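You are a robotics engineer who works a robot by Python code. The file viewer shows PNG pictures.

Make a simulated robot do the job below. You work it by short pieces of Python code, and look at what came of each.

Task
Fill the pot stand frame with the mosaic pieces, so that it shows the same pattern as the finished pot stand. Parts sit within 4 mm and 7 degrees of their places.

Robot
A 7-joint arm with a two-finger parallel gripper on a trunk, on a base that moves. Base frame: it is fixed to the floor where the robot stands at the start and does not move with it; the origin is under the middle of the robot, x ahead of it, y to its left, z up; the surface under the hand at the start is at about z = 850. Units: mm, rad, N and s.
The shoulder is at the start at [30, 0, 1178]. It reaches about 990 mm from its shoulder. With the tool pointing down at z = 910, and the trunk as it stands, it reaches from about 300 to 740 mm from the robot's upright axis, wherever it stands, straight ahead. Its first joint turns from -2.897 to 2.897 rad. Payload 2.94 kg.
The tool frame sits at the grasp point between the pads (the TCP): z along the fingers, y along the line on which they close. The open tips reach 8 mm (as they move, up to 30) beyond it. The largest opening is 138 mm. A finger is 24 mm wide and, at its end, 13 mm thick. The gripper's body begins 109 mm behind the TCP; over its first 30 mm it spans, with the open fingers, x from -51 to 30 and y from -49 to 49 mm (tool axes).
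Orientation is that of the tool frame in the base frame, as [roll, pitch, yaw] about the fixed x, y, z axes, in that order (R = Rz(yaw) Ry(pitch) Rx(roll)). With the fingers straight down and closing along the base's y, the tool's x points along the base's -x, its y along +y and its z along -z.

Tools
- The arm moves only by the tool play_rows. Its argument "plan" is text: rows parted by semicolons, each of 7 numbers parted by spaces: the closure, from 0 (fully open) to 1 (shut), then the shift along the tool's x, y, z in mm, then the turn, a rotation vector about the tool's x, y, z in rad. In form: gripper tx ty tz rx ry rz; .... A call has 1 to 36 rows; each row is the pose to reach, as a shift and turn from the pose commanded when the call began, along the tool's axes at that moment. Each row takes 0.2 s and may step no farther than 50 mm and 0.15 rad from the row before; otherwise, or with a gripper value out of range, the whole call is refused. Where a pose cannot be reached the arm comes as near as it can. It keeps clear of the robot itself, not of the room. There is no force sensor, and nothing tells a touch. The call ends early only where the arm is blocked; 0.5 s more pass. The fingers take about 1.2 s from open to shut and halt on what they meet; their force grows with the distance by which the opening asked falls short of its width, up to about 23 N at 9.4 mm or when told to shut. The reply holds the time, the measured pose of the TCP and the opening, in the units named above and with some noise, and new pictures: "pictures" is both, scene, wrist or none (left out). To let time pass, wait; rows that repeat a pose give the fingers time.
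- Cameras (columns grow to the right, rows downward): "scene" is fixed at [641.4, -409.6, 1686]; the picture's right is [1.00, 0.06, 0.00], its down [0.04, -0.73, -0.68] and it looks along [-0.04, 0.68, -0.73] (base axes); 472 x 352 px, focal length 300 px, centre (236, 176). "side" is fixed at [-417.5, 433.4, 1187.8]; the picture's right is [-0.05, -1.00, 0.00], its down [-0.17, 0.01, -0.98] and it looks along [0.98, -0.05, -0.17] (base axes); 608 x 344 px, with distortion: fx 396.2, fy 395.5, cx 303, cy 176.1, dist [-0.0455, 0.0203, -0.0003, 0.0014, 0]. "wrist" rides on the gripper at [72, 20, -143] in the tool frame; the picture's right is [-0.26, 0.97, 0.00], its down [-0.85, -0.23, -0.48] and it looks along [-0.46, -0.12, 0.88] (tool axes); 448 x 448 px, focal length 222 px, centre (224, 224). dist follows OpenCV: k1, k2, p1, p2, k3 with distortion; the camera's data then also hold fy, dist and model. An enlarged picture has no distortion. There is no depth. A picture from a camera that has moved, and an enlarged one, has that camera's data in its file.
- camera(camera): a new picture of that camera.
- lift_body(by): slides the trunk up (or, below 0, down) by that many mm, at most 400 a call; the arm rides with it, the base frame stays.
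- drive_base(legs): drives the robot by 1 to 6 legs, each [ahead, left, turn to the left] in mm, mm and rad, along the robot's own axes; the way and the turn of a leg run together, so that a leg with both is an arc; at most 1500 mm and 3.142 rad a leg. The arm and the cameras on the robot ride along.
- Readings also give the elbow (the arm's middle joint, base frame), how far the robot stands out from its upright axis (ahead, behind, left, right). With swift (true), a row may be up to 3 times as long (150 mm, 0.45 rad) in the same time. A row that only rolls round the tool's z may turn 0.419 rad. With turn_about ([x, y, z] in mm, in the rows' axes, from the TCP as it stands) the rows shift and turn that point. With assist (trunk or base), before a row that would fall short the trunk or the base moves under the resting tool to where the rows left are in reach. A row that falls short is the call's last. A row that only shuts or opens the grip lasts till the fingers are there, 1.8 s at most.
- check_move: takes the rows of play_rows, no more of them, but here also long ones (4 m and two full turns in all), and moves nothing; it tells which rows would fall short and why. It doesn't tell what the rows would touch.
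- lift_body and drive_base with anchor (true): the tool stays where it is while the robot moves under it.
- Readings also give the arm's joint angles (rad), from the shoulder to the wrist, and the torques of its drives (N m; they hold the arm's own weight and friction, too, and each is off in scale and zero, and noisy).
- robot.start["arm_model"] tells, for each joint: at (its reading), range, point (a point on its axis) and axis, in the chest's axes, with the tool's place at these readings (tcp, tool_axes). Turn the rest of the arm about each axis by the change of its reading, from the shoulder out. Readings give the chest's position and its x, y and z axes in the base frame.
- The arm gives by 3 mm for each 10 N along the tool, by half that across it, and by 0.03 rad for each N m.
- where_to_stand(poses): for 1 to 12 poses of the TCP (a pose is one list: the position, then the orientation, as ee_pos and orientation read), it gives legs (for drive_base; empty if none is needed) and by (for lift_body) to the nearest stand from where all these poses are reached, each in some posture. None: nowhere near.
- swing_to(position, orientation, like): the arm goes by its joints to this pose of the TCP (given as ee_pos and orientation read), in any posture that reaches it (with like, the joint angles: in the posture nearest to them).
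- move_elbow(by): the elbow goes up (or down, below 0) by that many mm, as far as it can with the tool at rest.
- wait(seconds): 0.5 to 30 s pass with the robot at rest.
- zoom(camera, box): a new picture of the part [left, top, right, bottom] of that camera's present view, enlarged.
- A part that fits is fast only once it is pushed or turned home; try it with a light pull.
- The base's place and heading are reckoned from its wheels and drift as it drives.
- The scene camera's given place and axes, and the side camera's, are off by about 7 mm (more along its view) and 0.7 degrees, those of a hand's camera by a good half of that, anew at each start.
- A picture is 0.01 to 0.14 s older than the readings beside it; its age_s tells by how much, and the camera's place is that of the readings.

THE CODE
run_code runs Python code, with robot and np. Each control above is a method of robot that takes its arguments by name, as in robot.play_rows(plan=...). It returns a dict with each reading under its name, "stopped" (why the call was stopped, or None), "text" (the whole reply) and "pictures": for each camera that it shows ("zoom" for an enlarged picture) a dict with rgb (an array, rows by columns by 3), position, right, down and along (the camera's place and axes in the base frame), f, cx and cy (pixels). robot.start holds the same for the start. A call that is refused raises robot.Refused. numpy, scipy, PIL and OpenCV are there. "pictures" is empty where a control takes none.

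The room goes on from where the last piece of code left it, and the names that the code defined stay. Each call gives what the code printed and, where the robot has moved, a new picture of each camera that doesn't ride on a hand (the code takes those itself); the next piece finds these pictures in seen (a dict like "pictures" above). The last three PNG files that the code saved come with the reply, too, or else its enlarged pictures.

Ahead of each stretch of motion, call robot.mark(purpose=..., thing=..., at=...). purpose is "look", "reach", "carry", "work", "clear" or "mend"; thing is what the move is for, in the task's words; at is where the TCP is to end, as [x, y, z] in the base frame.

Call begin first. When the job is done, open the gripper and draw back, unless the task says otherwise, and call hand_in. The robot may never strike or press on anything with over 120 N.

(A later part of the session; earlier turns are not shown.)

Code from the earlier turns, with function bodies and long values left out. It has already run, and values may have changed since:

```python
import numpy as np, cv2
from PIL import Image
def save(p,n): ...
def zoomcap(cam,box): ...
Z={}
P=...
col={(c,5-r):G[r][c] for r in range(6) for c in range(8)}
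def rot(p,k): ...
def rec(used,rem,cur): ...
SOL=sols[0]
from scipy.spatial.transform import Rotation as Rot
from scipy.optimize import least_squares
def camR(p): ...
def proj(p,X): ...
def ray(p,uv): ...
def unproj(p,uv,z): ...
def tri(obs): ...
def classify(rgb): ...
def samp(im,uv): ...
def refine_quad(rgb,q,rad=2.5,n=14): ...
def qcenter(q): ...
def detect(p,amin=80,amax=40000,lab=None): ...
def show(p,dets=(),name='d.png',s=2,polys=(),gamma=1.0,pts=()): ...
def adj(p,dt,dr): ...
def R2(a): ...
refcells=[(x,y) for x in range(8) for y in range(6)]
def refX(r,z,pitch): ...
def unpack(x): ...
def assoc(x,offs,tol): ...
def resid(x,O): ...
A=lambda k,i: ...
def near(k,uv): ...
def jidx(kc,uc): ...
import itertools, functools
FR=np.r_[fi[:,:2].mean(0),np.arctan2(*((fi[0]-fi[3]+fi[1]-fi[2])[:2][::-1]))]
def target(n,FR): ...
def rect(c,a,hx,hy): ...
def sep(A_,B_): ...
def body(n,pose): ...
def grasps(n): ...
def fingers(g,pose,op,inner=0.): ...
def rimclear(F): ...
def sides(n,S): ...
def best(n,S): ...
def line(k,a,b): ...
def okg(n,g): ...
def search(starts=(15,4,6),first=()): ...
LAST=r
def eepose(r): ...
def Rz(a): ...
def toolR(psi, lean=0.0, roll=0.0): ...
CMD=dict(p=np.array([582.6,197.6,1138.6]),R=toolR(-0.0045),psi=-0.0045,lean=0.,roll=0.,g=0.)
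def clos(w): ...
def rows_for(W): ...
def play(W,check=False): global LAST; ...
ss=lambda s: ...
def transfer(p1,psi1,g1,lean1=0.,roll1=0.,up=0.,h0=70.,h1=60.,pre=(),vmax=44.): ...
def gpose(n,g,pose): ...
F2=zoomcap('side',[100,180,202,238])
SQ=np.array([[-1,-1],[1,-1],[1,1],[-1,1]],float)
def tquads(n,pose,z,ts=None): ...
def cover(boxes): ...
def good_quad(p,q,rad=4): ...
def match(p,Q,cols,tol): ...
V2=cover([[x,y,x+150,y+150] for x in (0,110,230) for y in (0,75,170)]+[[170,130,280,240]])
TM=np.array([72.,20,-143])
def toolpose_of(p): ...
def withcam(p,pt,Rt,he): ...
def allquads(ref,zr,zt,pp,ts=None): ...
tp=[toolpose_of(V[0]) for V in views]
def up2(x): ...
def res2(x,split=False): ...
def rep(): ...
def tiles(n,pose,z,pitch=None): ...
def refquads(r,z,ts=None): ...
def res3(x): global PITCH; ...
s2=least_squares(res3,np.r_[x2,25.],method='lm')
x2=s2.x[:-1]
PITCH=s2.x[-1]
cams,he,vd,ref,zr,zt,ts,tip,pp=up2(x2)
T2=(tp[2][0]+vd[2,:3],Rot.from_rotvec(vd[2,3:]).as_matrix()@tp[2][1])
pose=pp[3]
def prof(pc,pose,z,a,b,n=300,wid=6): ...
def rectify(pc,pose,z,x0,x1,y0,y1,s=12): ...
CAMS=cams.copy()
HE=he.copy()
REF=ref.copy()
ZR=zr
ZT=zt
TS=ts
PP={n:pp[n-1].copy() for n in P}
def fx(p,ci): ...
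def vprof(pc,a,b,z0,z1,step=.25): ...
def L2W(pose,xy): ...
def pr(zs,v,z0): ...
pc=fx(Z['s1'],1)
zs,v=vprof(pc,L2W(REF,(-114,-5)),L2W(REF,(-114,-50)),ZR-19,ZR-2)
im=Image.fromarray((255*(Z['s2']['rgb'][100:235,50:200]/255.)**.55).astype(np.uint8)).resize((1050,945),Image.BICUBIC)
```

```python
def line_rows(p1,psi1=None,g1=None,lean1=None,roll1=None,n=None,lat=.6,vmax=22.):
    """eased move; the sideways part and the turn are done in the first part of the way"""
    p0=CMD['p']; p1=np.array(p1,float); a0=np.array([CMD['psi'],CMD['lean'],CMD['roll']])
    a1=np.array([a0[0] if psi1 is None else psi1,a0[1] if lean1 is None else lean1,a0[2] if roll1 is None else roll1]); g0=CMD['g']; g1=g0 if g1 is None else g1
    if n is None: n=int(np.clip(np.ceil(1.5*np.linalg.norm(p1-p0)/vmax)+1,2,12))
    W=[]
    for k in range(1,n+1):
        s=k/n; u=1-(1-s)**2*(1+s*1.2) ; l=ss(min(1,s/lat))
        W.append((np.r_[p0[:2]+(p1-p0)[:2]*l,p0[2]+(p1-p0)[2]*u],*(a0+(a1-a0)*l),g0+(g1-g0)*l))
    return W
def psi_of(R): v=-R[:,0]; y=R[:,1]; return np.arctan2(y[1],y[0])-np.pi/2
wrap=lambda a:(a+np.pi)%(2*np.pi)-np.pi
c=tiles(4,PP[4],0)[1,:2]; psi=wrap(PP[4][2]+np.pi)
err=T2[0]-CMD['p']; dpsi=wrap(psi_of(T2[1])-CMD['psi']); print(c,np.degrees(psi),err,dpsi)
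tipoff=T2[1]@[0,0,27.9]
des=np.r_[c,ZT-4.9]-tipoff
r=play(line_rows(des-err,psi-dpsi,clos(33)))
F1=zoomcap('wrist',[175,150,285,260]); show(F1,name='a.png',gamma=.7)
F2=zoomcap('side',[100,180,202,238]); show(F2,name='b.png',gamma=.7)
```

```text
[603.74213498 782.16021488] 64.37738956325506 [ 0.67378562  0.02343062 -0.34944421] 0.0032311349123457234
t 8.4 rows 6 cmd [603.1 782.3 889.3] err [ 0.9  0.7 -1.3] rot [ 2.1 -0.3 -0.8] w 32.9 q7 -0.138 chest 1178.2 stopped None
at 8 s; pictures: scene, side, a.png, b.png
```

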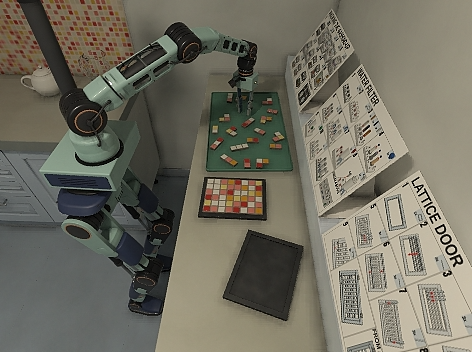

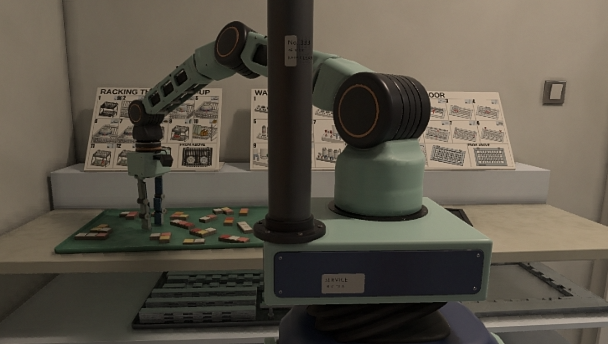

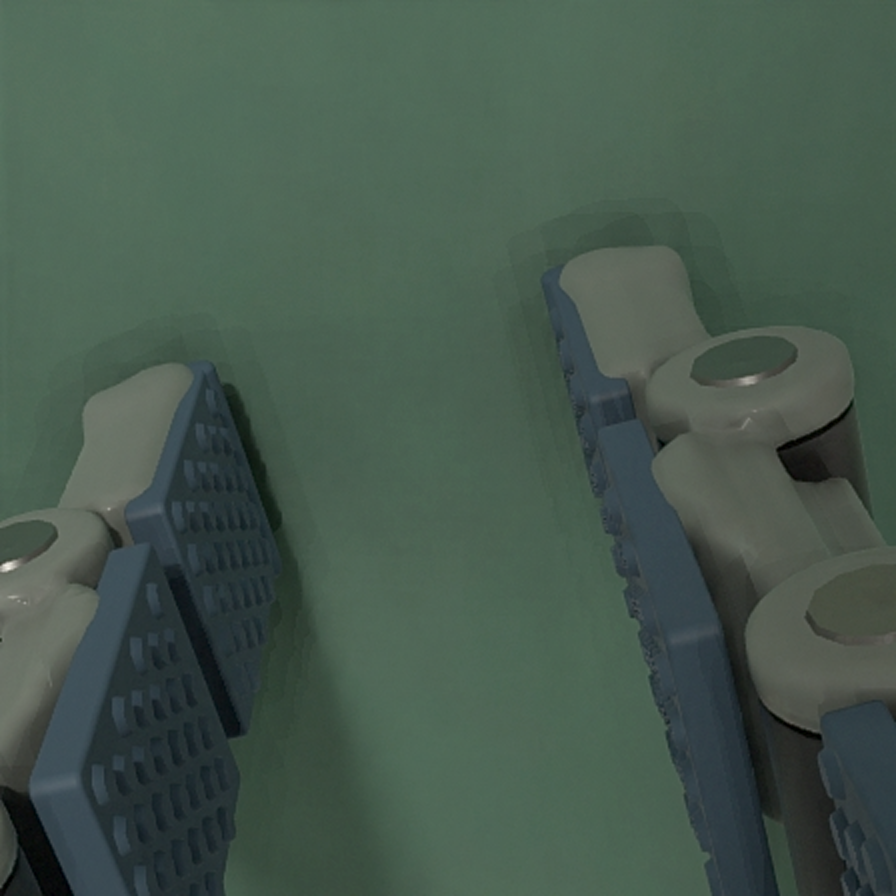

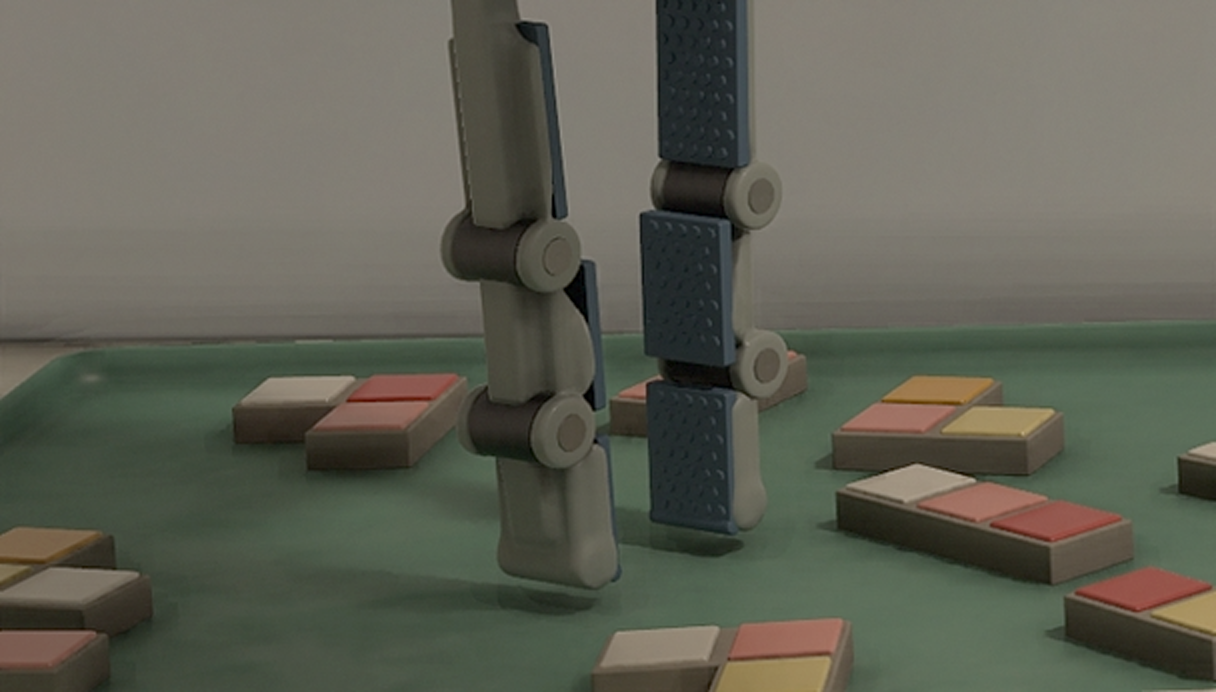

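```python
S1=zoomcap('scene',[195,85,305,180]); show(S1,name='a.png')
w=robot.camera(camera='wrist')['pictures']['wrist']; show(w,name='w.png',gamma=.8)
S2=zoomcap('scene',[205,100,284,159]); show(S2,name='b.png')
pc=fx(S2,0)
for d in detect(S2): print(d['c'],unproj(pc,d['uv'],ZT)[0,:2].round(1),end='; ')
print(); print({n:tiles(n,PP[n],0)[:,:2].round(1).tolist() for n in (4,7,10,9,6)})
print(LAST['text'])
```

```text
W [568.7 528. ]; W [592.2 536.8]; W [615.8 545.8]; W [496.9 554.1]; W [754.2 634. ]; W [561.8 623. ]; W [479.6 634.4]; W [664.7 655.3]; W [637.8 729.7]; W [521.5 751.5]; Y [542.  638.7]; Y [477.9 659.4]; Y [689.6 721.6]; Y [501.2 722.3]; O [729.8 552.7]; O [634.1 584.7]; O [718.1 743.5]; P [756.7 552.7]; P [485.5 531.5]; P [745.  599.5]; P [685.9 641.7]; P [622.6 709.4]; P [526.9 726.3]; P [692.8 746.9]; P [746.6 801.6]; P [722.1 809. ]; P [700.2 879. ]; R [659.1 585.1]; R [507.8 577. ]; R [557.9 658.2]; R [607.7 688.4]; R [723.2 876.2]; 
{4: [[614.6, 804.9], [603.7, 782.2], [592.8, 759.4]], 7: [[693.1, 746.7], [718.1, 743.4], [689.8, 721.7]], 10: [[664.7, 655.4], [685.9, 641.7]], 9: [[542.0, 638.7], [557.8, 658.4], [561.7, 622.9]], 6: [[525.9, 726.8], [501.0, 722.5], [521.6, 751.6]]}
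t: 8.4
ee_pos: [604.0, 783.0, 888.0]
orientation: [3.141, 0.002, -2.022]
gripper_width: 32.9
joint angles: [-0.677, 1.162, 0.346, 0.932, -0.356, 1.096, -0.138]
joint torques: [-1.1, -23.2, 1.81, -5.01, 0.08, -0.12, 0.19]
elbow: [409.7, 518.2, 1289.1]
joints allow a turn about the tool's z of: [3.491, -3.142]
trunk travel left (down, up): [-398.0, 55.0]
robot x, y, heading: [119.4, 294.2, -0.006]
stands out: [535.0, 283.0, 543.0, 283.0]
chest position: [120.4, 293.2, 1178.2]
chest axes: [[1.0, -0.004, 0.0], [0.004, 1.0, 0.0], [0.0, 0.0, 1.0]]
at 8 s; pictures: a.png, w.png, b.png
```

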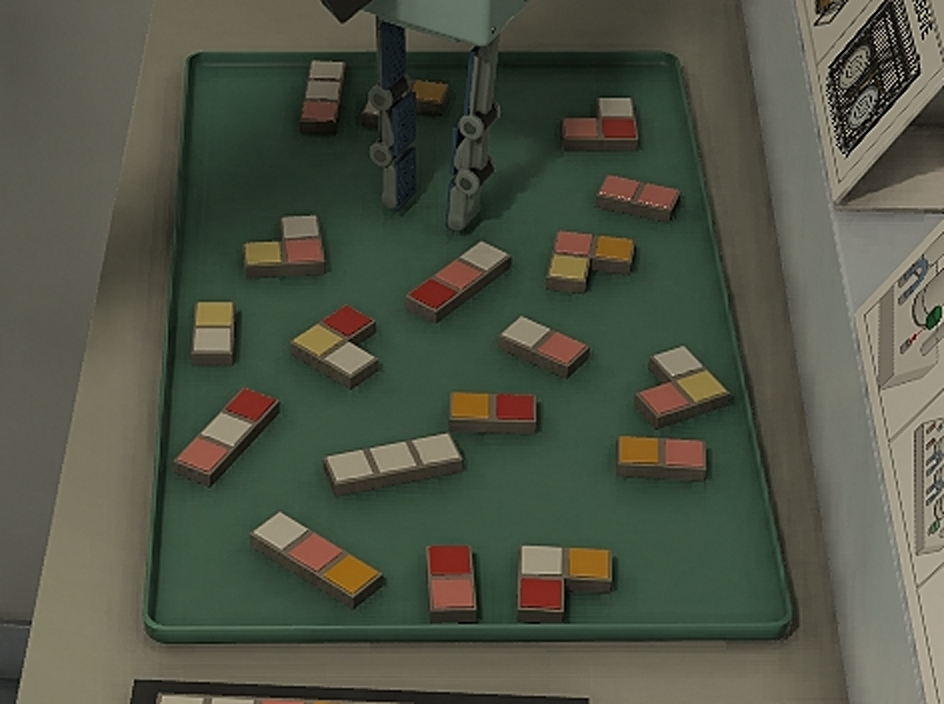

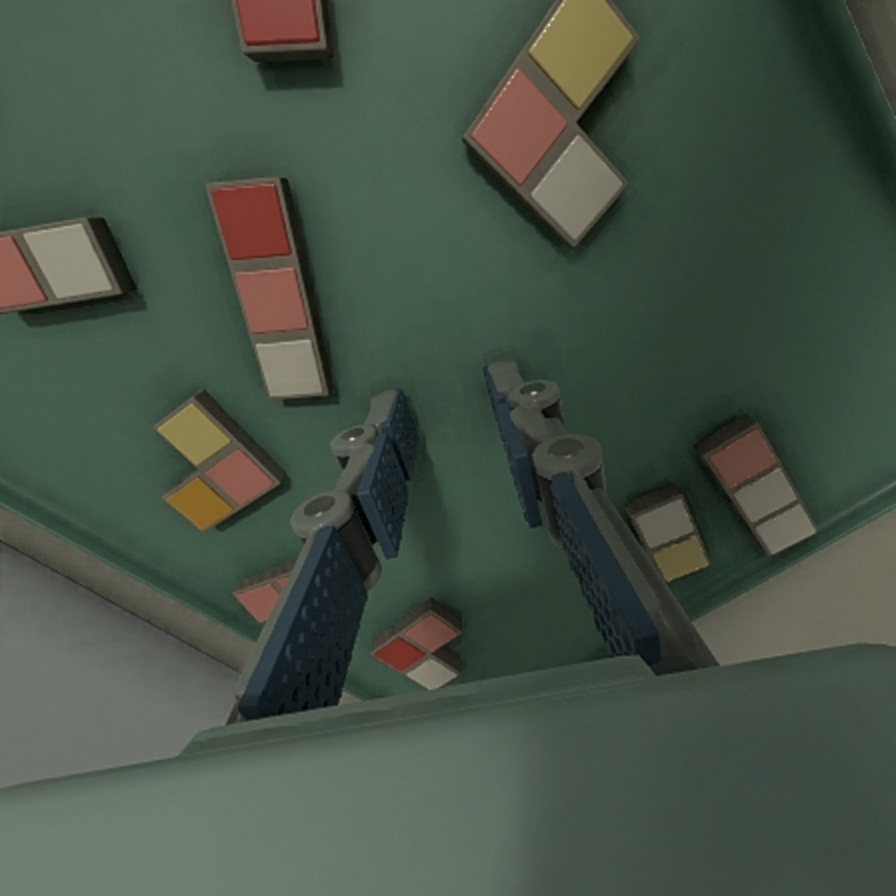

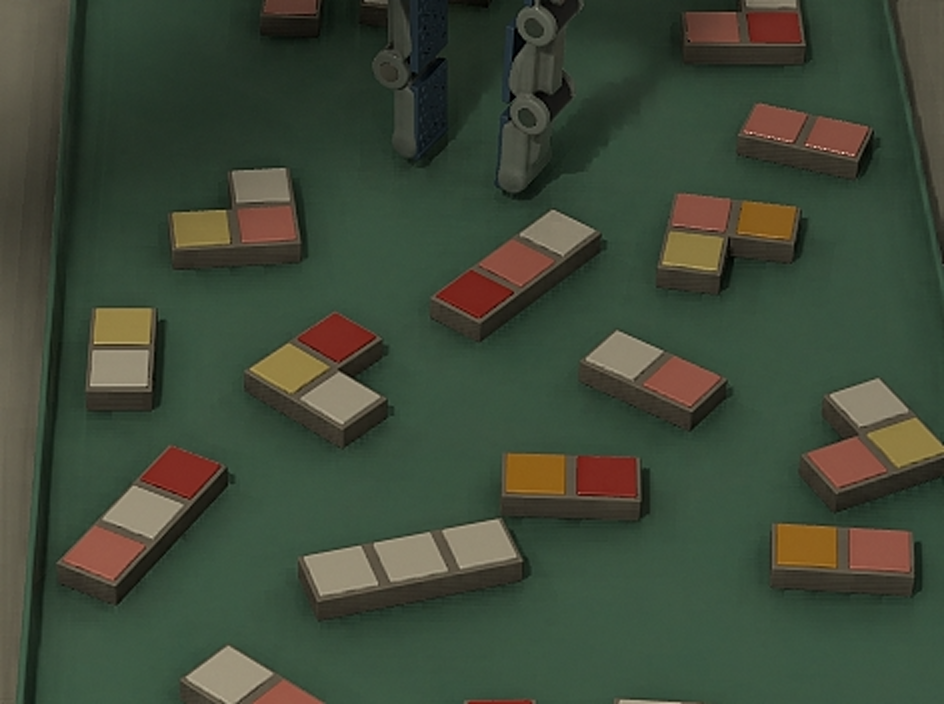

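```python
import time
WHERE={n:'tray' for n in P}
PP[4]=np.array([637.7,729.8,np.arctan2(688.4-729.7,607.7-637.8)])
HB=12.15; ZF=ZR; TIPZ=lambda w: 27.9-max(0,w-24)**2*0.00145
FRAME=dict(pose=np.r_[FR[:2]+[-0.5,4],FR[2]],a=4*PITCH+.3,b=3*PITCH+.3,lip=13.7)
def T4(p,R): M=np.eye(4); M[:3,:3]=R; M[:3,3]=p; return M
def xf(M,X): return X@M[:3,:3].T+M[:3,3]
def planar(pose,z): return T4(np.r_[pose[:2],z],Rz(pose[2]))
def cells_of(n): 
    if n=='ref': return (np.array(refcells)-[3.5,2.5])*PITCH,[col[c] for c in refcells]
    return np.array([p for p,_ in P[n]],float)*PITCH,[c for _,c in P[n]]
def tile_model(n,m=7):
    C,cs=cells_of(n); X=[];N=[];K=[]
    for c,k in zip(C,cs):
        for nn in ([1,0],[0,1],[-1,0],[0,-1]):
            nn=np.array(nn,float); t=np.array([-nn[1],nn[0]])
            for u in np.linspace(-7.8,7.8,m): X.append(np.r_[c+nn*TS0+t*u,0]); N.append(np.r_[nn,0]); K.append(k)
    return np.array(X),np.array(N),np.array(K)
TS0=10.45
def box(x,y,z): return np.array(list(itertools.product(x,y,z)),float)
def hullmask(p,Xs,dil=2):
    m=np.zeros(p['rgb'].shape[:2],np.uint8)
    for X in Xs:
        c=(X-p['position'])@camR(p).T
        if c[:,2].min()<3: continue
        uv=np.clip(proj(p,X),-2e4,2e4); cv2.fillConvexPoly(m,cv2.convexHull(np.round(uv-.5).astype(np.int32)),1)
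    return cv2.dilate(m,np.ones((2*dil+1,2*dil+1),np.uint8))
def finger_boxes(w):
    B=[]; h=w/2; dz=TIPZ(w)-27.9
    for s in (-1,1):
        B.append(box([-12.5,12.5],[s*(h-.3),s*(h+14.5)],[-3+dz,28.6+dz]))
        B.append(box([-12.5,12.5],[s*(h-.3),s*(h+18)],[-42+dz,dz]))
        B.append(box([-16.5,16.5],[s*(h+3.5),s*(h+20.5)],[-15+dz,1+dz]))
        B.append(box([-16.5,16.5],[s*(h+3),s*(h+22)],[-55+dz,-38+dz]))
        B.append(np.vstack([box([-13,13],[s*(h+1),s*(h+20)],[-46+dz]),box([-13,13],[s*12,s*36],[-109])]))
    B.append(box([-51,31],[-50,50],[-108,-125]))
    return B
def piece_boxes(n): return [box([c[0]-HB-.5,c[0]+HB+.5],[c[1]-HB-.5,c[1]+HB+.5],[-9.7,.3]) for c in cells_of(n)[0]]
def chroma_ok(v,k):
    r,g,b=v[:,0]+1,v[:,1],v[:,2]; gr=g/r; br=b/r
    return np.where(k=='R',gr<.52,np.where(k=='P',(gr>.45)&(gr<.78)&(br>.33),np.where(k=='O',(gr>.5)&(gr<.86)&(br<.42),np.where(k=='Y',(gr>.78)&(gr<1.08)&(br<.66),(gr>.86)&(gr<1.1)&(br>.7)))))
def feat(v,k):
    r,g,b=v[...,0],v[...,1],v[...,2]; k=k[:,None]
    return np.where(k=='R',(r-g)/(r+g+10)*100,np.where(k=='P',r-g,np.where((k=='O')|(k=='Y'),r-b,(r+g)/2)))
def find_edges(p,Xw,Nw,K,mask,rad):
    """search along the model normals (mm); gives the valid rows, the found pixel and the pixel normal"""
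    uv=proj(p,Xw); dn=proj(p,Xw+Nw)-uv; H,Wd=mask.shape
    depth=((Xw-p['position'])@camR(p).T)[:,2]
    s=np.arange(-rad-.9,rad+.91,.1); S=uv[:,None,:]+s[None,:,None]*dn[:,None,:]
    ins=(S.min((1,2))>2)&(S[...,0].max(1)<Wd-2)&(S[...,1].max(1)<H-2)&(depth>20)
    idx=np.where(ins)[0]
    if not len(idx): return idx,np.zeros((0,2)),np.zeros((0,2))
    S=S[idx]; keep=mask[S[...,1].astype(int),S[...,0].astype(int)].max(1)==0; idx=idx[keep]; S=S[keep]
    if not len(idx): return idx,np.zeros((0,2)),np.zeros((0,2))
    Tw=np.cross(Nw[idx],p['_up']); dt=proj(p,Xw[idx]+Tw)-uv[idx]
    v=np.mean([samp(p['_im'],S+o*dt[:,None,:]) for o in (-1,-.5,0,.5,1)],0); k=K[idx]
    isf=np.isin(k,['+','-'])
    f=np.where(isf[:,None],np.log(v.mean(-1)+3)*40*np.where(k=='+',1,-1)[:,None],feat(v,k))
    g=f[:,:-6]-f[:,6:]; sm=s[3:-3]; g[:,:4]=-1e3; g[:,-4:]=-1e3
    j=g.argmax(1); a=np.arange(len(j)); jc=j+3
    lo=np.clip(jc-7,0,len(s)-1); hi=np.clip(jc+7,0,len(s)-1)
    fi=f[a,lo]; fo=f[a,hi]; half=(fi+fo)/2
    off=np.zeros(len(j)); okc=np.zeros(len(j),bool)
    for i in a:
        seg=f[i,lo[i]:hi[i]+1]-half[i]; c=np.where((seg[:-1]>0)&(seg[1:]<=0))[0]
        if len(c): c=c[-1]; off[i]=s[lo[i]+c]+.1*seg[c]/(seg[c]-seg[c+1]); okc[i]=True
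    vi=v[a,np.clip(jc-9,0,None)]; vo=v[a,np.clip(jc+8,0,len(s)-1)]
    gro=(vo[:,1]/(vo[:,0]+1)>.74)&(vo[:,1]/(vo[:,0]+1)<1.1)&(vo[:,2]/(vo[:,0]+1)>.55)
    ok=okc&np.where(isf,fi-fo>5,(fi-fo>9)&chroma_ok(vi,k)&gro&((k!='W')|(vi[:,0]>1.3*vo[:,0])))&(np.abs(off)<=rad+.2)
    nrm=np.stack([dt[:,1],-dt[:,0]],1); nrm/=np.linalg.norm(nrm,axis=1)[:,None]; sc=(nrm*dn[idx]).sum(1); nrm=nrm/sc[:,None]   # pixel residual -> mm
    return idx[ok],(uv[idx]+off[:,None]*dn[idx])[ok],nrm[ok]
def frame_model(cam_local):
    a,b,l=FRAME['a'],FRAME['b'],FRAME['lip']; X=[];N=[];K=[];D=[]
    for nn,h,hl in (((1,0),a,b),((-1,0),a,b),((0,1),b,a),((0,-1),b,a)):
        nn=np.array(nn,float); t=np.array([-nn[1],nn[0]]); cn=cam_local[:2]@nn; ia=[abs(nn[0]),abs(nn[1])]
        for u in np.arange(-hl+3,hl-2,3.):
            if cn<h-25: X.append(np.r_[nn*h+t*u,0]);N.append(np.r_[nn,0]);K.append('-');D.append(ia+[0])
        for u in np.arange(-hl-l+3,hl+l-2,3.):
            if cn<h+l-5: X.append(np.r_[nn*(h+l)+t*u,0]);N.append(np.r_[nn,0]);K.append('-');D.append(ia+[1])
            elif cn>h+l+25: X.append(np.r_[nn*(h+l)+t*u,0]);N.append(np.r_[nn,0]);K.append('+');D.append(ia+[1])
    return np.array(X),np.array(N),np.array(K),np.array(D,float)
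def reading_pose(pic):
    pe,Re=eepose(LAST); pt,Rt=toolpose_of(pic)
    return (pe+pt)/2,Rot.from_matrix([Re,Rt]).mean().as_matrix()
def shoot(Xs,size=128,extra=()):
    """enlarged wrist pictures that cover the world points Xs"""
    w=robot.camera(camera='wrist')['pictures']['wrist']; pc=withcam(w,*reading_pose(w),HE)
    uv=proj(pc,Xs); ok=(uv.min(1)>6)&(uv[:,0]<442)&(uv[:,1]<380-uv[:,0]*.1)&(((Xs-pc['position'])@camR(pc).T)[:,2]>20); uv=uv[ok]; pics=[]
    while len(uv) and len(pics)<12:
        cand=np.clip(uv[np.linspace(0,len(uv)-1,min(len(uv),60)).astype(int)],size/2,448-size/2)
        cand=np.vstack([cand,np.clip((uv.min(0)+uv.max(0))/2,size/2,448-size/2)])
        cnt=(np.abs(uv[None]-cand[:,None]).max(2)<size/2-5); j=cnt.sum(1).argmax()
        if cnt[j].sum()<max(3,1): break
        c=np.round(cand[j]); pics.append(zoomcap('wrist',[int(c[0]-size/2),int(c[1]-size/2),int(c[0]+size/2),int(c[1]+size/2)])); uv=uv[~cnt[j]]
    return w,pics
HELD=None; ZTILE=.25
def locate(bodies,held=None,frame=False,sig={},rads=(2.5,1.2,.6,.5),dims=False,pics=None,size=128,T0=None,dbg=None,fsig=(.3,.002),zsig=.6,hsig=(1.,.03),verbose=True):
    """bodies: resting pieces (and 'ref'); held: (n, 4x4 in the tool). Fits the tool pose and the bodies' poses."""
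    bp={n:(REF if n=='ref' else PP[n]).copy() for n in bodies}; bz={n:(ZR if n=='ref' else ZT if WHERE[n]=='tray' else ZF) for n in bodies}
    M={n:tile_model(n,3 if n=='ref' else 7) for n in bodies}
    if held: M['h']=tile_model(held[0])
    pe,Re=eepose(LAST); wgt=LAST['gripper_width']
    if pics is None:
        Xs=[xf(planar(bp[n],bz[n]),M[n][0][::3]) for n in bodies]
        if held: Xs.append(xf(T4(pe,Re)@held[1],M['h'][0]))
        if frame:
            Tf=planar(FRAME['pose'],ZF-5.3); Xs.append(xf(Tf,frame_model(xf(np.linalg.inv(Tf),(pe+Re@TM)[None])[0])[0][::2]))
        w,pics=shoot(np.vstack(Xs),size)
    pt,Rt=reading_pose(pics[0]); nb=len(bodies)
    for p in pics: p['_im']=p['rgb'].astype(np.float32)
    Tf0=planar(FRAME['pose'],ZF-5.3)
    if frame: FM=frame_model(xf(np.linalg.inv(Tf0),(pt+Rt@TM)[None])[0]); M['f']=FM[:3]
    def state(x):
        Tt=T4(pt+x[:3],Rot.from_rotvec(x[3:6]).as_matrix()@Rt); B={n:planar(bp[n]+x[6+3*i:9+3*i],bz[n]) for i,n in enumerate(bodies)}; o=6+3*nb
        if held: B['h']=Tt@held[1]@T4(x[o:o+3],Rot.from_rotvec(x[o+3:o+6]).as_matrix())
        if frame: B['f']=planar(FRAME['pose']+x[o+6:o+9],ZF-5.3+x[o+12])
        return Tt,B
    def model(k,x,Tb,cam):
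        X,N,K=M[k]; X=X.copy(); o=6+3*nb
        if k=='f': X=X+N*(FM[3]@x[o+9:o+12])[:,None]
        else:
            cl=xf(np.linalg.inv(Tb),cam[None])[0]; d=cl-X; sl=(d*N).sum(1)/d[:,2]
            X[:,2]=np.where(sl>0,-ZTILE,ZTILE*.4)
        return xf(Tb,X),N@Tb[:3,:3].T,K
    sg=np.r_[[.5,.5,zsig],[.0018]*3,np.concatenate([np.array(sig.get(n,(.15,.001) if n=='ref' else (.35,.006)))[[0,0,1]] for n in bodies]) if nb else [],[hsig[0]]*3,[hsig[1]]*3,np.array(fsig)[[0,0,1]],[.6 if dims else 1e-3]*3,.5 if dims else 1e-3]
    x=np.zeros(len(sg))
    if T0 is not None: x[:3]=T0[:3,3]-pt; x[3:6]=Rot.from_matrix(T0[:3,:3]@Rt.T).as_rotvec()
    for rad in rads:
        Tt,B=state(x); obs=[]
        for pi,p in enumerate(pics):
            pc=withcam(p,Tt[:3,3],Tt[:3,:3],HE); mf=hullmask(pc,[xf(Tt,b) for b in finger_boxes(wgt)])
            ms=mf|hullmask(pc,[xf(B['h'],b) for b in piece_boxes(held[0])]) if held else mf
            for k in M:
                mk=mf if k=='h' else ms
                if k=='f': mk=ms|hullmask(pc,[xf(planar(PP[n],ZF),b) for n in P if WHERE[n]=='frame' for b in piece_boxes(n)],dil=1)
                Xw,Nw,K=model(k,x,B[k],pc['position']); pc['_up']=B[k][:3,2]
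                i,uv,nr=find_edges(pc,Xw,Nw,K,mk,rad)
                if len(i): obs.append((pi,k,i,uv,nr))
        def res(x):
            Tt,B=state(x); pc0=withcam(pics[0],Tt[:3,3],Tt[:3,:3],HE); Rc=camR(pc0); Cc={k:(model(k,x,B[k],pc0['position'])[0]-pc0['position'])@Rc.T for k in M}; r=[]
            for pi,k,i,uv,nr in obs:
                p=pics[pi]; c=Cc[k][i]; r.append(((np.c_[p['cx']+p['f']*c[:,0]/c[:,2],p['cy']+p['f']*c[:,1]/c[:,2]]-uv)*nr).sum(1))
            return np.concatenate(r) if r else np.zeros(0)
        for it in range(5):
            r0=res(x); J=np.stack([(res(x+np.eye(len(x))[j]*sg[j]*1e-3)-r0)/1e-3 for j in range(len(x))],1) if it in(0,3) else J
            c=max(.15,rad*.5*0.6**it); wt=1/(1+(r0/c)**2)/0.25**2
            Hh=J.T@(J*wt[:,None])+np.eye(len(x)); x=x-sg*np.linalg.solve(Hh,J.T@(wt*r0)+x/sg)
    Tt,B=state(x); r0=res(x); o=0; st={}
    for pi,k,i,uv,nr in obs: st.setdefault(k,[]).append(r0[o:o+len(i)]); o+=len(i)
    st={k:(len(np.concatenate(v)),round(float(np.median(np.abs(np.concatenate(v)))*1.48),2)) for k,v in st.items()}
    o=6+3*nb
    out=dict(T=Tt,B=B,poses={n:bp[n]+x[6+3*i:9+3*i] for i,n in enumerate(bodies)},st=st,x=x,pics=pics,obs=obs,cov=np.linalg.inv(Hh)*np.outer(sg,sg),read=(pt,Rt),w=wgt,cmd=dict(CMD))
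    if held: out['held']=np.linalg.inv(Tt)@B['h']
    if frame: out['frame']=FRAME['pose']+x[o+6:o+9]; out['dims']=x[o+9:o+13]
    if verbose: print('fit',st,'tool-read',x[:3].round(2),(x[3:6]*1e3).round(1),'tool-cmd',(Tt[:3,3]-CMD['p']).round(2),(Rot.from_matrix(Tt[:3,:3]@CMD['R'].T).as_rotvec()*1e3).round(1))
    if dbg: debug(out,dbg)
    return out
def debug(o,name,gamma=.7,mx=4):
    ims=[]
    for pi,p in enumerate(o['pics'][:mx]):
        im=(255*(p['rgb']/255.)**gamma).astype(np.uint8).copy(); pc=withcam(p,o['T'][:3,3],o['T'][:3,:3],HE)
        m=hullmask(pc,[xf(o['T'],b) for b in finger_boxes(o['w'])]); cv2.drawContours(im,cv2.findContours(m,cv2.RETR_EXTERNAL,cv2.CHAIN_APPROX_NONE)[0],-1,(255,0,255),1)
        for pj,k,i,uv,nr in o['obs']:
            if pj==pi:
                for u in uv: cv2.circle(im,(int(u[0]),int(u[1])),1,(0,255,255),-1)
        ims.append(im)
    while len(ims)%2: ims.append(ims[0]*0)
    Image.fromarray(np.vstack([np.hstack(ims[i:i+2]) for i in range(0,len(ims),2)])).save(name)
t0=time.time()
o=locate([4,6,7,10,1,2,3,9],sig={4:(1.5,.03)},dbg='a.png')
print(time.time()-t0,len(o['pics'])); print({n:(o['poses'][n]-PP[n]).round(3).tolist() for n in o['poses']}); print(np.sqrt(np.diag(o['cov'])[:6]))
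```

```text
fit {1: (75, 0.12), 2: (33, 0.08), 4: (108, 0.05), 7: (133, 0.09), 3: (1, 0.56), 6: (75, 0.13), 10: (41, 0.06), 9: (13, 0.08)} tool-read [-1.1   1.02 -0.14] [ 0.5  1.2 -0.1] tool-cmd [-0.43  0.59 -1.07] [ 2.2  1.1 -0.6]
5.606335878372192 7
{4: [0.04, -0.491, -0.006], 6: [0.349, -0.089, 0.002], 7: [-0.395, -0.177, -0.001], 10: [-0.072, -0.062, 0.003], 1: [0.239, -0.251, 0.011], 2: [0.284, -0.247, -0.0], 3: [-0.102, -0.006, -0.0], 9: [0.235, 0.357, 0.0]}
[0.14814689 0.16073311 0.1165409  0.00101908 0.00113466 0.00092486]
at 8 s; pictures: a.png
```

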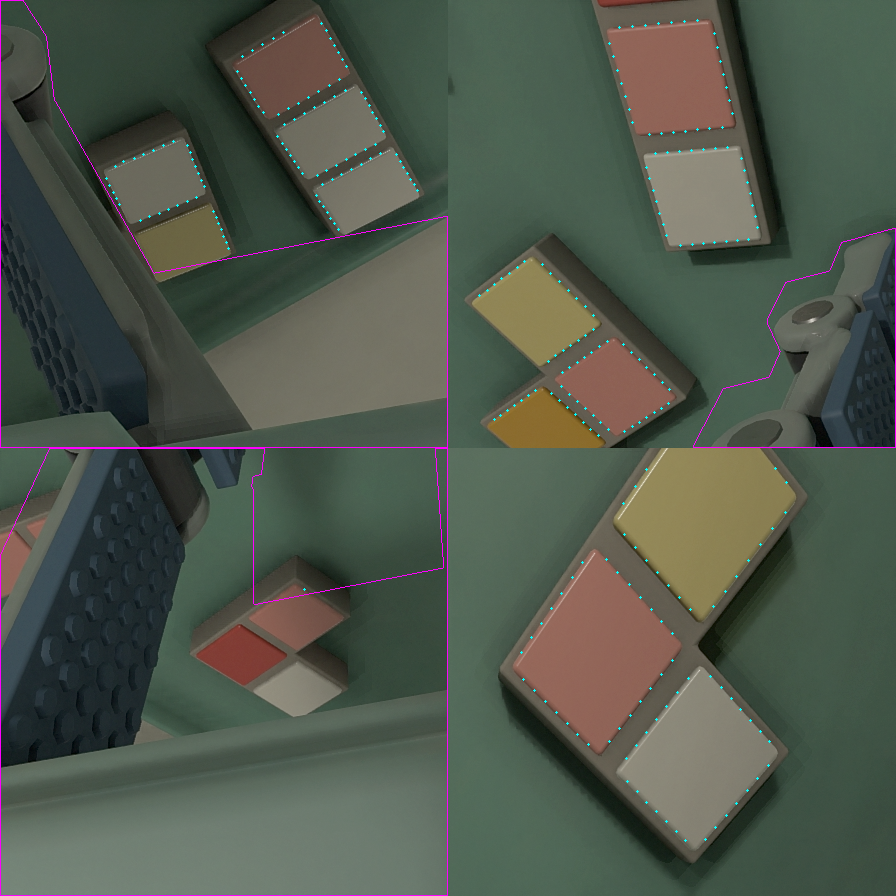

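```python
def commit(o,which=None):
    for n,p in o['poses'].items():
        if n!='ref' and (which is None or n in which) and o['st'].get(n,(0,))[0]>=25: PP[n]=p.copy()
commit(o)
pc=fx(F2,1); print((proj(pc,xf(o['T'],np.array([[-12,-17,27.8],[12,-17,27.8],[12,17,27.8]])))*2).round())
_fb=finger_boxes
def finger_boxes(w): return _fb(w)[:-1]+[box([-51,27],[-50,50],[-112,-125])]
def tool_target(c,psi,zt,w=24.3,depth=5.0,lean=0.,roll=0.):
    R=toolR(psi,lean,roll); return np.r_[c,zt-depth]-R@[0,0,TIPZ(w)]
c=tiles(4,PP[4],0)[1,:2]; psi=wrap(PP[4][2]+np.pi); print(c,np.degrees(psi))
err=o['T'][:3,3]-CMD['p']; dpsi=wrap(psi_of(o['T'][:3,:3])-CMD['psi'])
des=tool_target(c,psi,ZT)
robot.mark(purpose='mend',thing='white-pink-red mosaic piece, which has shifted on the tray',at=des.round(1).tolist())
W=transfer(des-err+[0,0,16],psi-dpsi,clos(33),up=14,h0=12,h1=12,vmax=22)
p=W[-1][0]; W+=[(p-[0,0,dz],*W[-1][1:]) for dz in (6,12,15,16)]
r=play(W)
o=locate([4,6,7,10,9],dbg='a.png'); print(np.linalg.inv(o['T'])@o['B'][4])
```

```text
[[650. 525.]
 [731. 538.]
 [622. 580.]]
[622.75568963 709.02756309] 53.54362107040239
t 11.3 rows 13 cmd [623.2 708.4 889.9] err [ 0.   0.2 -1. ] rot [-2.9 -2.3  5.5] w 32.9 q7 -0.04 chest 1178.2 stopped None
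fit {4: (158, 0.07), 7: (21, 0.09), 10: (111, 0.14), 6: (77, 0.06), 9: (84, 0.11)} tool-read [-0.07  0.41 -1.07] [ 0.3 -0.1 -1.6] tool-cmd [ 0.25  0.34 -1.71] [-3.6 -2.   4. ]
[[  0.99999224   0.00357249   0.00165879 -25.04671946]
 [  0.00357868  -0.99998659  -0.00374214   0.67006695]
 [  0.0016454    0.00374805  -0.99999162  22.21897553]
 [  0.           0.           0.           1.        ]]
at 11 s; pictures: scene, side, a.png
```

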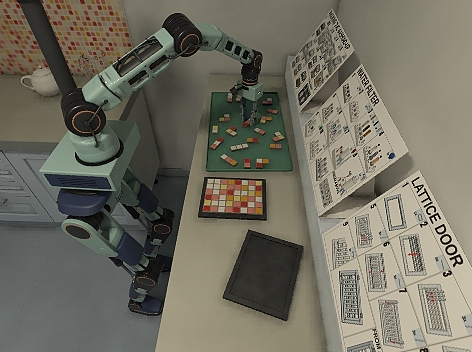

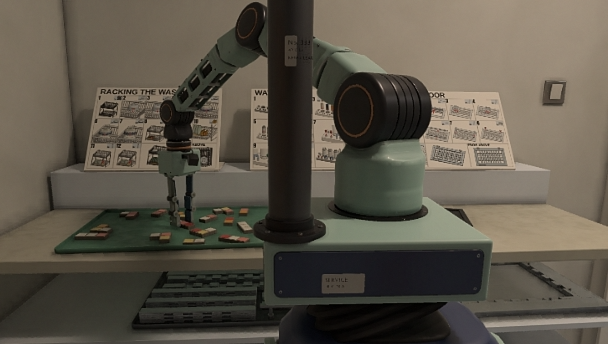

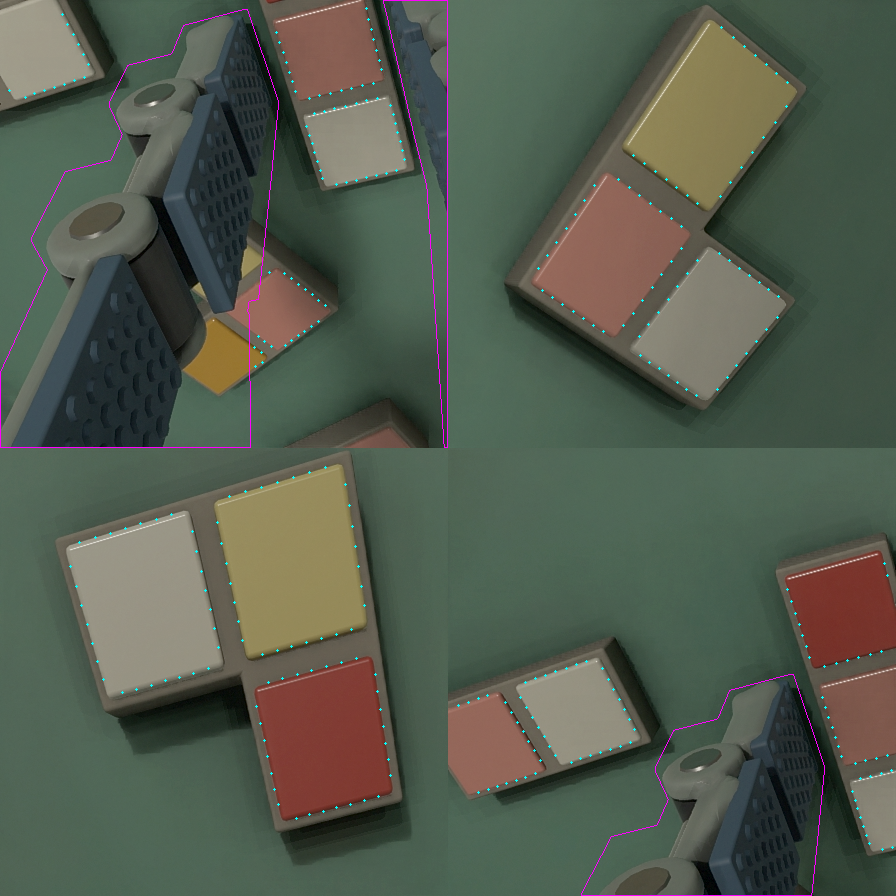

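```python
def here(g=None): return (CMD['p'].copy(),CMD['psi'],CMD['lean'],CMD['roll'],CMD['g'] if g is None else g)
commit(o,[4]); H=np.linalg.inv(o['T'])@o['B'][4]
robot.mark(purpose='reach',thing='white-pink-red mosaic piece',at=CMD['p'].round(1).tolist())
r=play([here(clos(17))])
o=locate([6,10,9],held=(4,H),dbg='a.png'); H=o['held']; print(H.round(4))
F1=zoomcap('wrist',[175,150,285,260]); show(F1,name='b.png',gamma=.7)
F2=zoomcap('side',[120,185,222,243]); show(F2,name='c.png',gamma=.7)
```

```text
t 12.5 rows 1 cmd [623.2 708.4 889.9] err [ 0.   0.2 -0.9] rot [-2.9 -2.3  5.5] w 24.6 q7 -0.04 chest 1178.2 stopped None
fit {10: (65, 0.12), 'h': (49, 0.04), 6: (77, 0.07), 9: (84, 0.11)} tool-read [ 0.01  0.6  -1.17] [ 0.  -0.1 -0.9] tool-cmd [ 0.35  0.51 -1.69] [-3.6 -2.3  4.8]
[[  0.9999   0.007   -0.009  -24.7383]
 [  0.0071  -0.9999   0.0104  -0.3209]
 [ -0.0089  -0.0105  -0.9999  21.9873]
 [  0.       0.       0.       1.    ]]
at 13 s; pictures: scene, side, a.png, b.png, c.png
```

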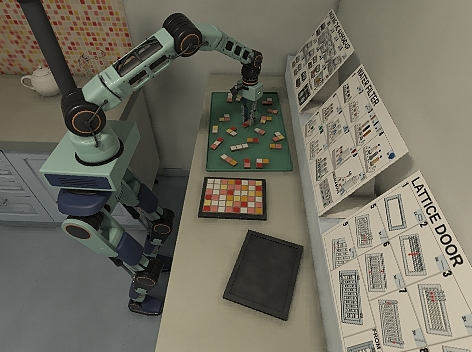

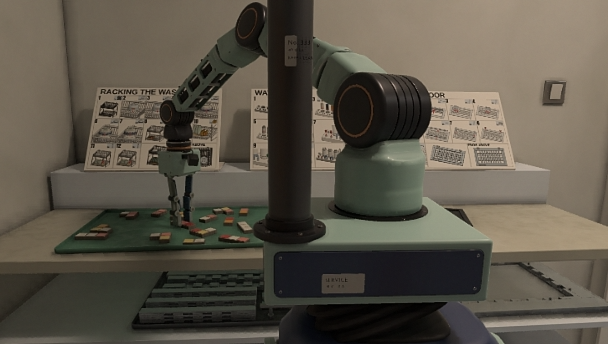

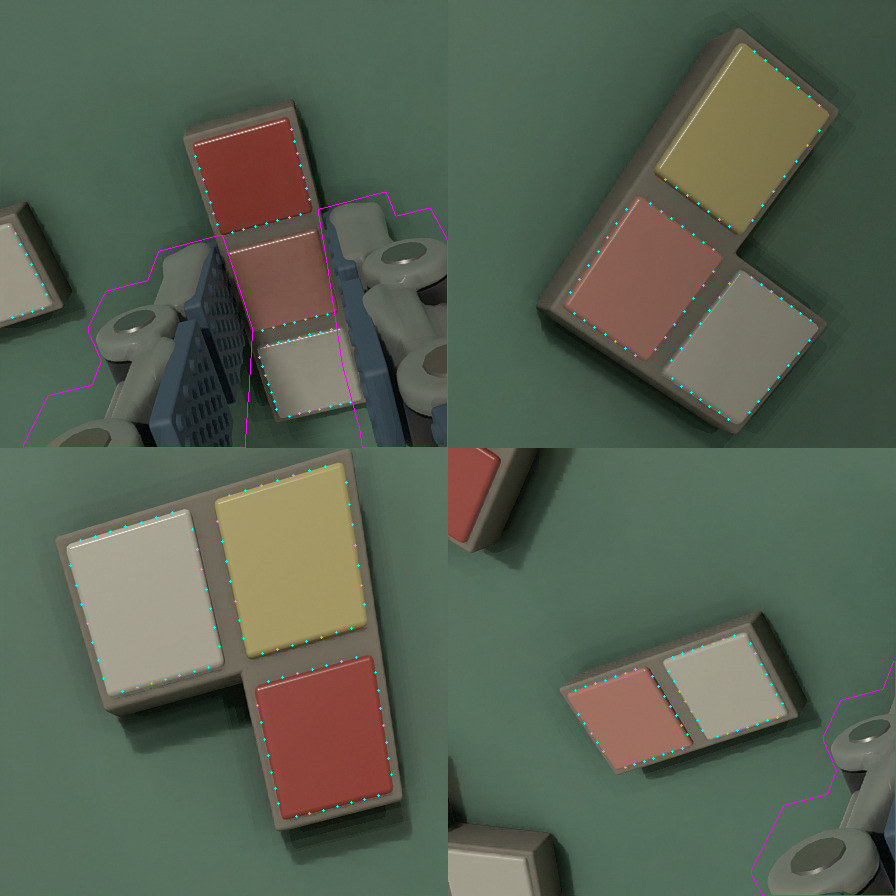

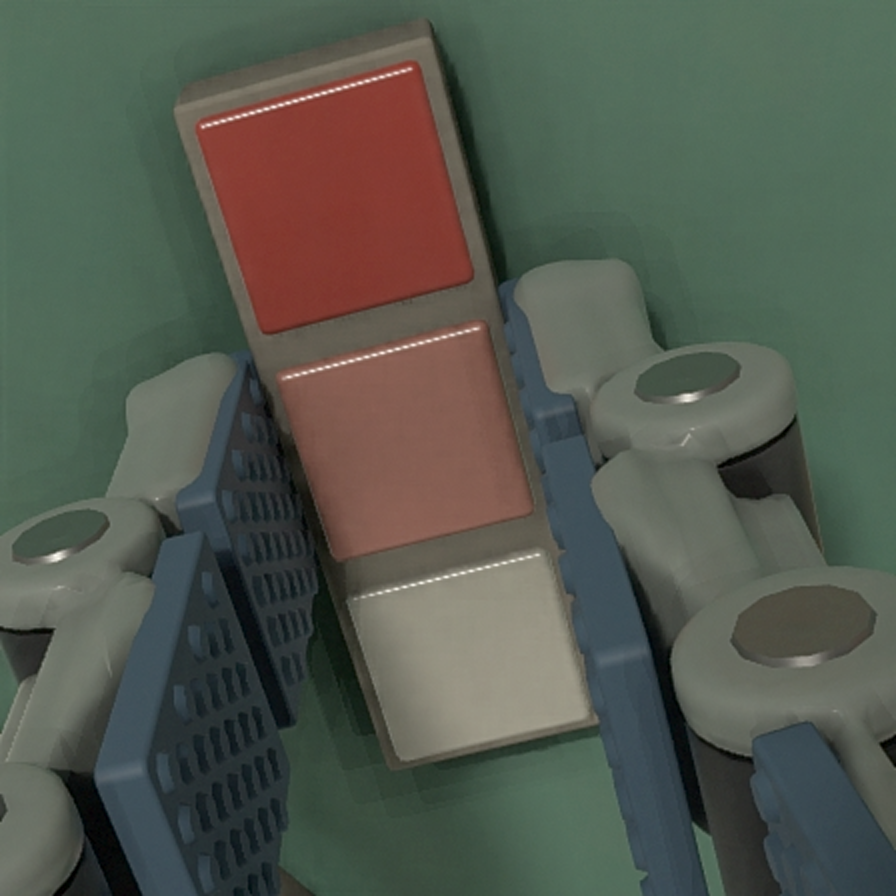

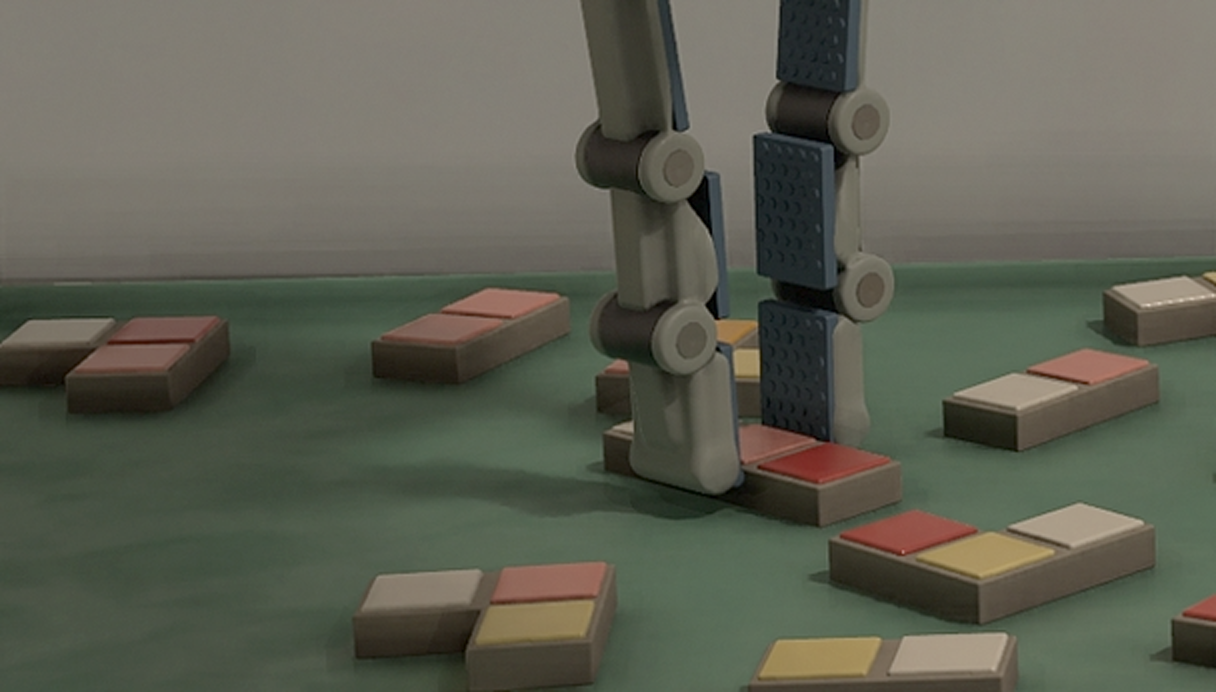

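```python
def find_edges(p,Xw,Nw,K,mask,rad):
    uv=proj(p,Xw); dn=proj(p,Xw+Nw)-uv; H,Wd=mask.shape
    depth=((Xw-p['position'])@camR(p).T)[:,2]
    s=np.arange(-rad-1.9,rad+.91,.1); S=uv[:,None,:]+s[None,:,None]*dn[:,None,:]
    ins=(S.min((1,2))>2)&(S[...,0].max(1)<Wd-2)&(S[...,1].max(1)<H-2)&(depth>20)
    idx=np.where(ins)[0]; E=(idx[:0],np.zeros((0,2)),np.zeros((0,2)))
    if not len(idx): return E
    S=S[idx]; keep=mask[S[...,1].astype(int),S[...,0].astype(int)].max(1)==0; idx=idx[keep]; S=S[keep]
    if not len(idx): return E
    Tw=np.cross(Nw[idx],p['_up']); dt=proj(p,Xw[idx]+Tw)-uv[idx]
    v=np.mean([samp(p['_im'],S+o*dt[:,None,:]) for o in (-1,-.5,0,.5,1)],0); k=K[idx]; kk=k[:,None]
    isf=np.isin(k,['+','-']); r,g_,b=v[...,0],v[...,1],v[...,2]; lum=(r+g_)/2
    f=np.where(isf[:,None],np.log(v.mean(-1)+3)*40*np.where(kk=='+',1,-1),np.where((kk=='R')|(kk=='P'),r-g_,np.where(kk=='W',lum,r-b)))
    f=np.where(isf[:,None],f,np.minimum(f,1.03*f[:,:5].mean(1,keepdims=True)))
    g=f[:,:-6]-f[:,6:]; g[:,:14]=-1e3; g[:,-4:]=-1e3
    j=g.argmax(1); a=np.arange(len(j)); jc=j+3
    lo=np.clip(jc-np.where(isf,7,15),0,len(s)-1); hi=np.clip(jc+7,0,len(s)-1)
    fi=f[a,lo]; fo=f[a,hi]; half=(fi+fo)/2
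    off=np.zeros(len(j)); okc=np.zeros(len(j),bool)
    for i in a:
        seg=f[i,lo[i]:hi[i]+1]-half[i]; c=np.where((seg[:-1]>0)&(seg[1:]<=0))[0]
        if len(c): c=c[-1]; off[i]=s[lo[i]+c]+.1*seg[c]/(seg[c]-seg[c+1]); okc[i]=True
    vi=v[a,np.clip(jc-16,0,None)]; vo=v[a,hi]
    gro=(vo[:,1]/(vo[:,0]+1)>.72)&(vo[:,1]/(vo[:,0]+1)<1.15)&(vo[:,2]/(vo[:,0]+1)>.52)
    ok=okc&np.where(isf,fi-fo>5,(fi-fo>9)&chroma_ok(vi,k)&gro&((k!='W')|(vi[:,0]>1.3*vo[:,0])))&(np.abs(off)<=rad+.2)
    nrm=np.stack([dt[:,1],-dt[:,0]],1); nrm/=np.linalg.norm(nrm,axis=1)[:,None]; sc=(nrm*dn[idx]).sum(1); nrm=nrm/sc[:,None]
    return idx[ok],(uv[idx]+off[:,None]*dn[idx])[ok],nrm[ok]
o=locate([6,10,9],held=(4,H),pics=o['pics'],hsig=(.7,.01)); H=o['held']; print(H.round(4))
def target(n,FRp=None,d=(0,0,0)):
    FRp=FRAME['pose'] if FRp is None else FRp; k,cs=SOL[n]
    return np.r_[FRp[:2]+R2(FRp[2])@((np.array(cs[0])-[3.5,2.5])*PITCH+d[:2]),FRp[2]+k*np.pi/2+d[2]]
def tool_for(n,H,pose,z,psi_near,lean=0.,roll=0.):
    """tool position and yaw that bring the held piece to this pose, with the tool's tilt as given"""
    Rl=toolR(0,lean,roll); M=Rl@H[:3,:3]; a=np.arctan2(M[1,0]-M[0,1],M[0,0]+M[1,1]); psi=psi_near+wrap(pose[2]-a-psi_near)
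    cl=np.r_[cells_of(n)[0].mean(0),0]
    return xf(planar(pose,z),cl[None])[0]-toolR(psi,lean,roll)@xf(H,cl[None])[0],psi
WHERE[4]='held'
p1,psi=tool_for(4,H,target(4),ZF+17,np.radians(74)); print(p1,np.degrees(psi))
robot.mark(purpose='carry',thing='white-pink-red mosaic piece',at=(p1-[0,0,17]).round(1).tolist())
r=play(transfer(p1,psi,CMD['g'],up=14,h0=55,h1=55),check=True)
w=robot.camera(camera='wrist')['pictures']['wrist']; show(w,name='w.png',gamma=.7)
o=locate([],held=(4,H),frame=True,dims=True,fsig=(2,.01),rads=(4,2.5,1.2,.6,.5),hsig=(.7,.01),dbg='a.png'); print(o['held'].round(4),o['frame'],o['dims'],len(o['pics']))
```

```text
fit {10: (67, 0.15), 'h': (63, 0.05), 6: (84, 0.08), 9: (84, 0.09)} tool-read [ 0.    0.63 -1.18] [-0.5 -0.1 -1. ] tool-cmd [ 0.34  0.54 -1.7 ] [-4.1 -2.3  4.7]
[[  1.       0.0054  -0.0043 -24.4982]
 [  0.0054  -0.9999   0.0104  -0.2572]
 [ -0.0042  -0.0104  -0.9999  21.6117]
 [  0.       0.       0.       1.    ]]
[742.46638739 -74.31306811 908.35016056] 74.45343163133184
t 17.7 rows 24 cmd [742.5 -74.3 908.4] err [1.7 1.  0.6] rot [-1.9  4.3 -4.9] w 24.6 q7 -1.737 chest 1178.1 stopped None
fit {'h': (63, 0.05), 'f': (283, 0.04)} tool-read [-0.06  0.02 -0.13] [-0.3  0.6  0.1] tool-cmd [1.63 1.21 0.65] [-2.9  4.4 -3.5]
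[[  1.       0.0065  -0.0036 -24.4403]
 [  0.0066  -0.9999   0.0092  -0.1787]
 [ -0.0035  -0.0092  -1.      21.3469]
 [  0.       0.       0.       1.    ]] [699.94256215   2.5014041    1.29288775] [-0.0045732   0.41201663 -0.1664856   0.08871129] 4
at 18 s; pictures: scene, side, w.png, a.png
```

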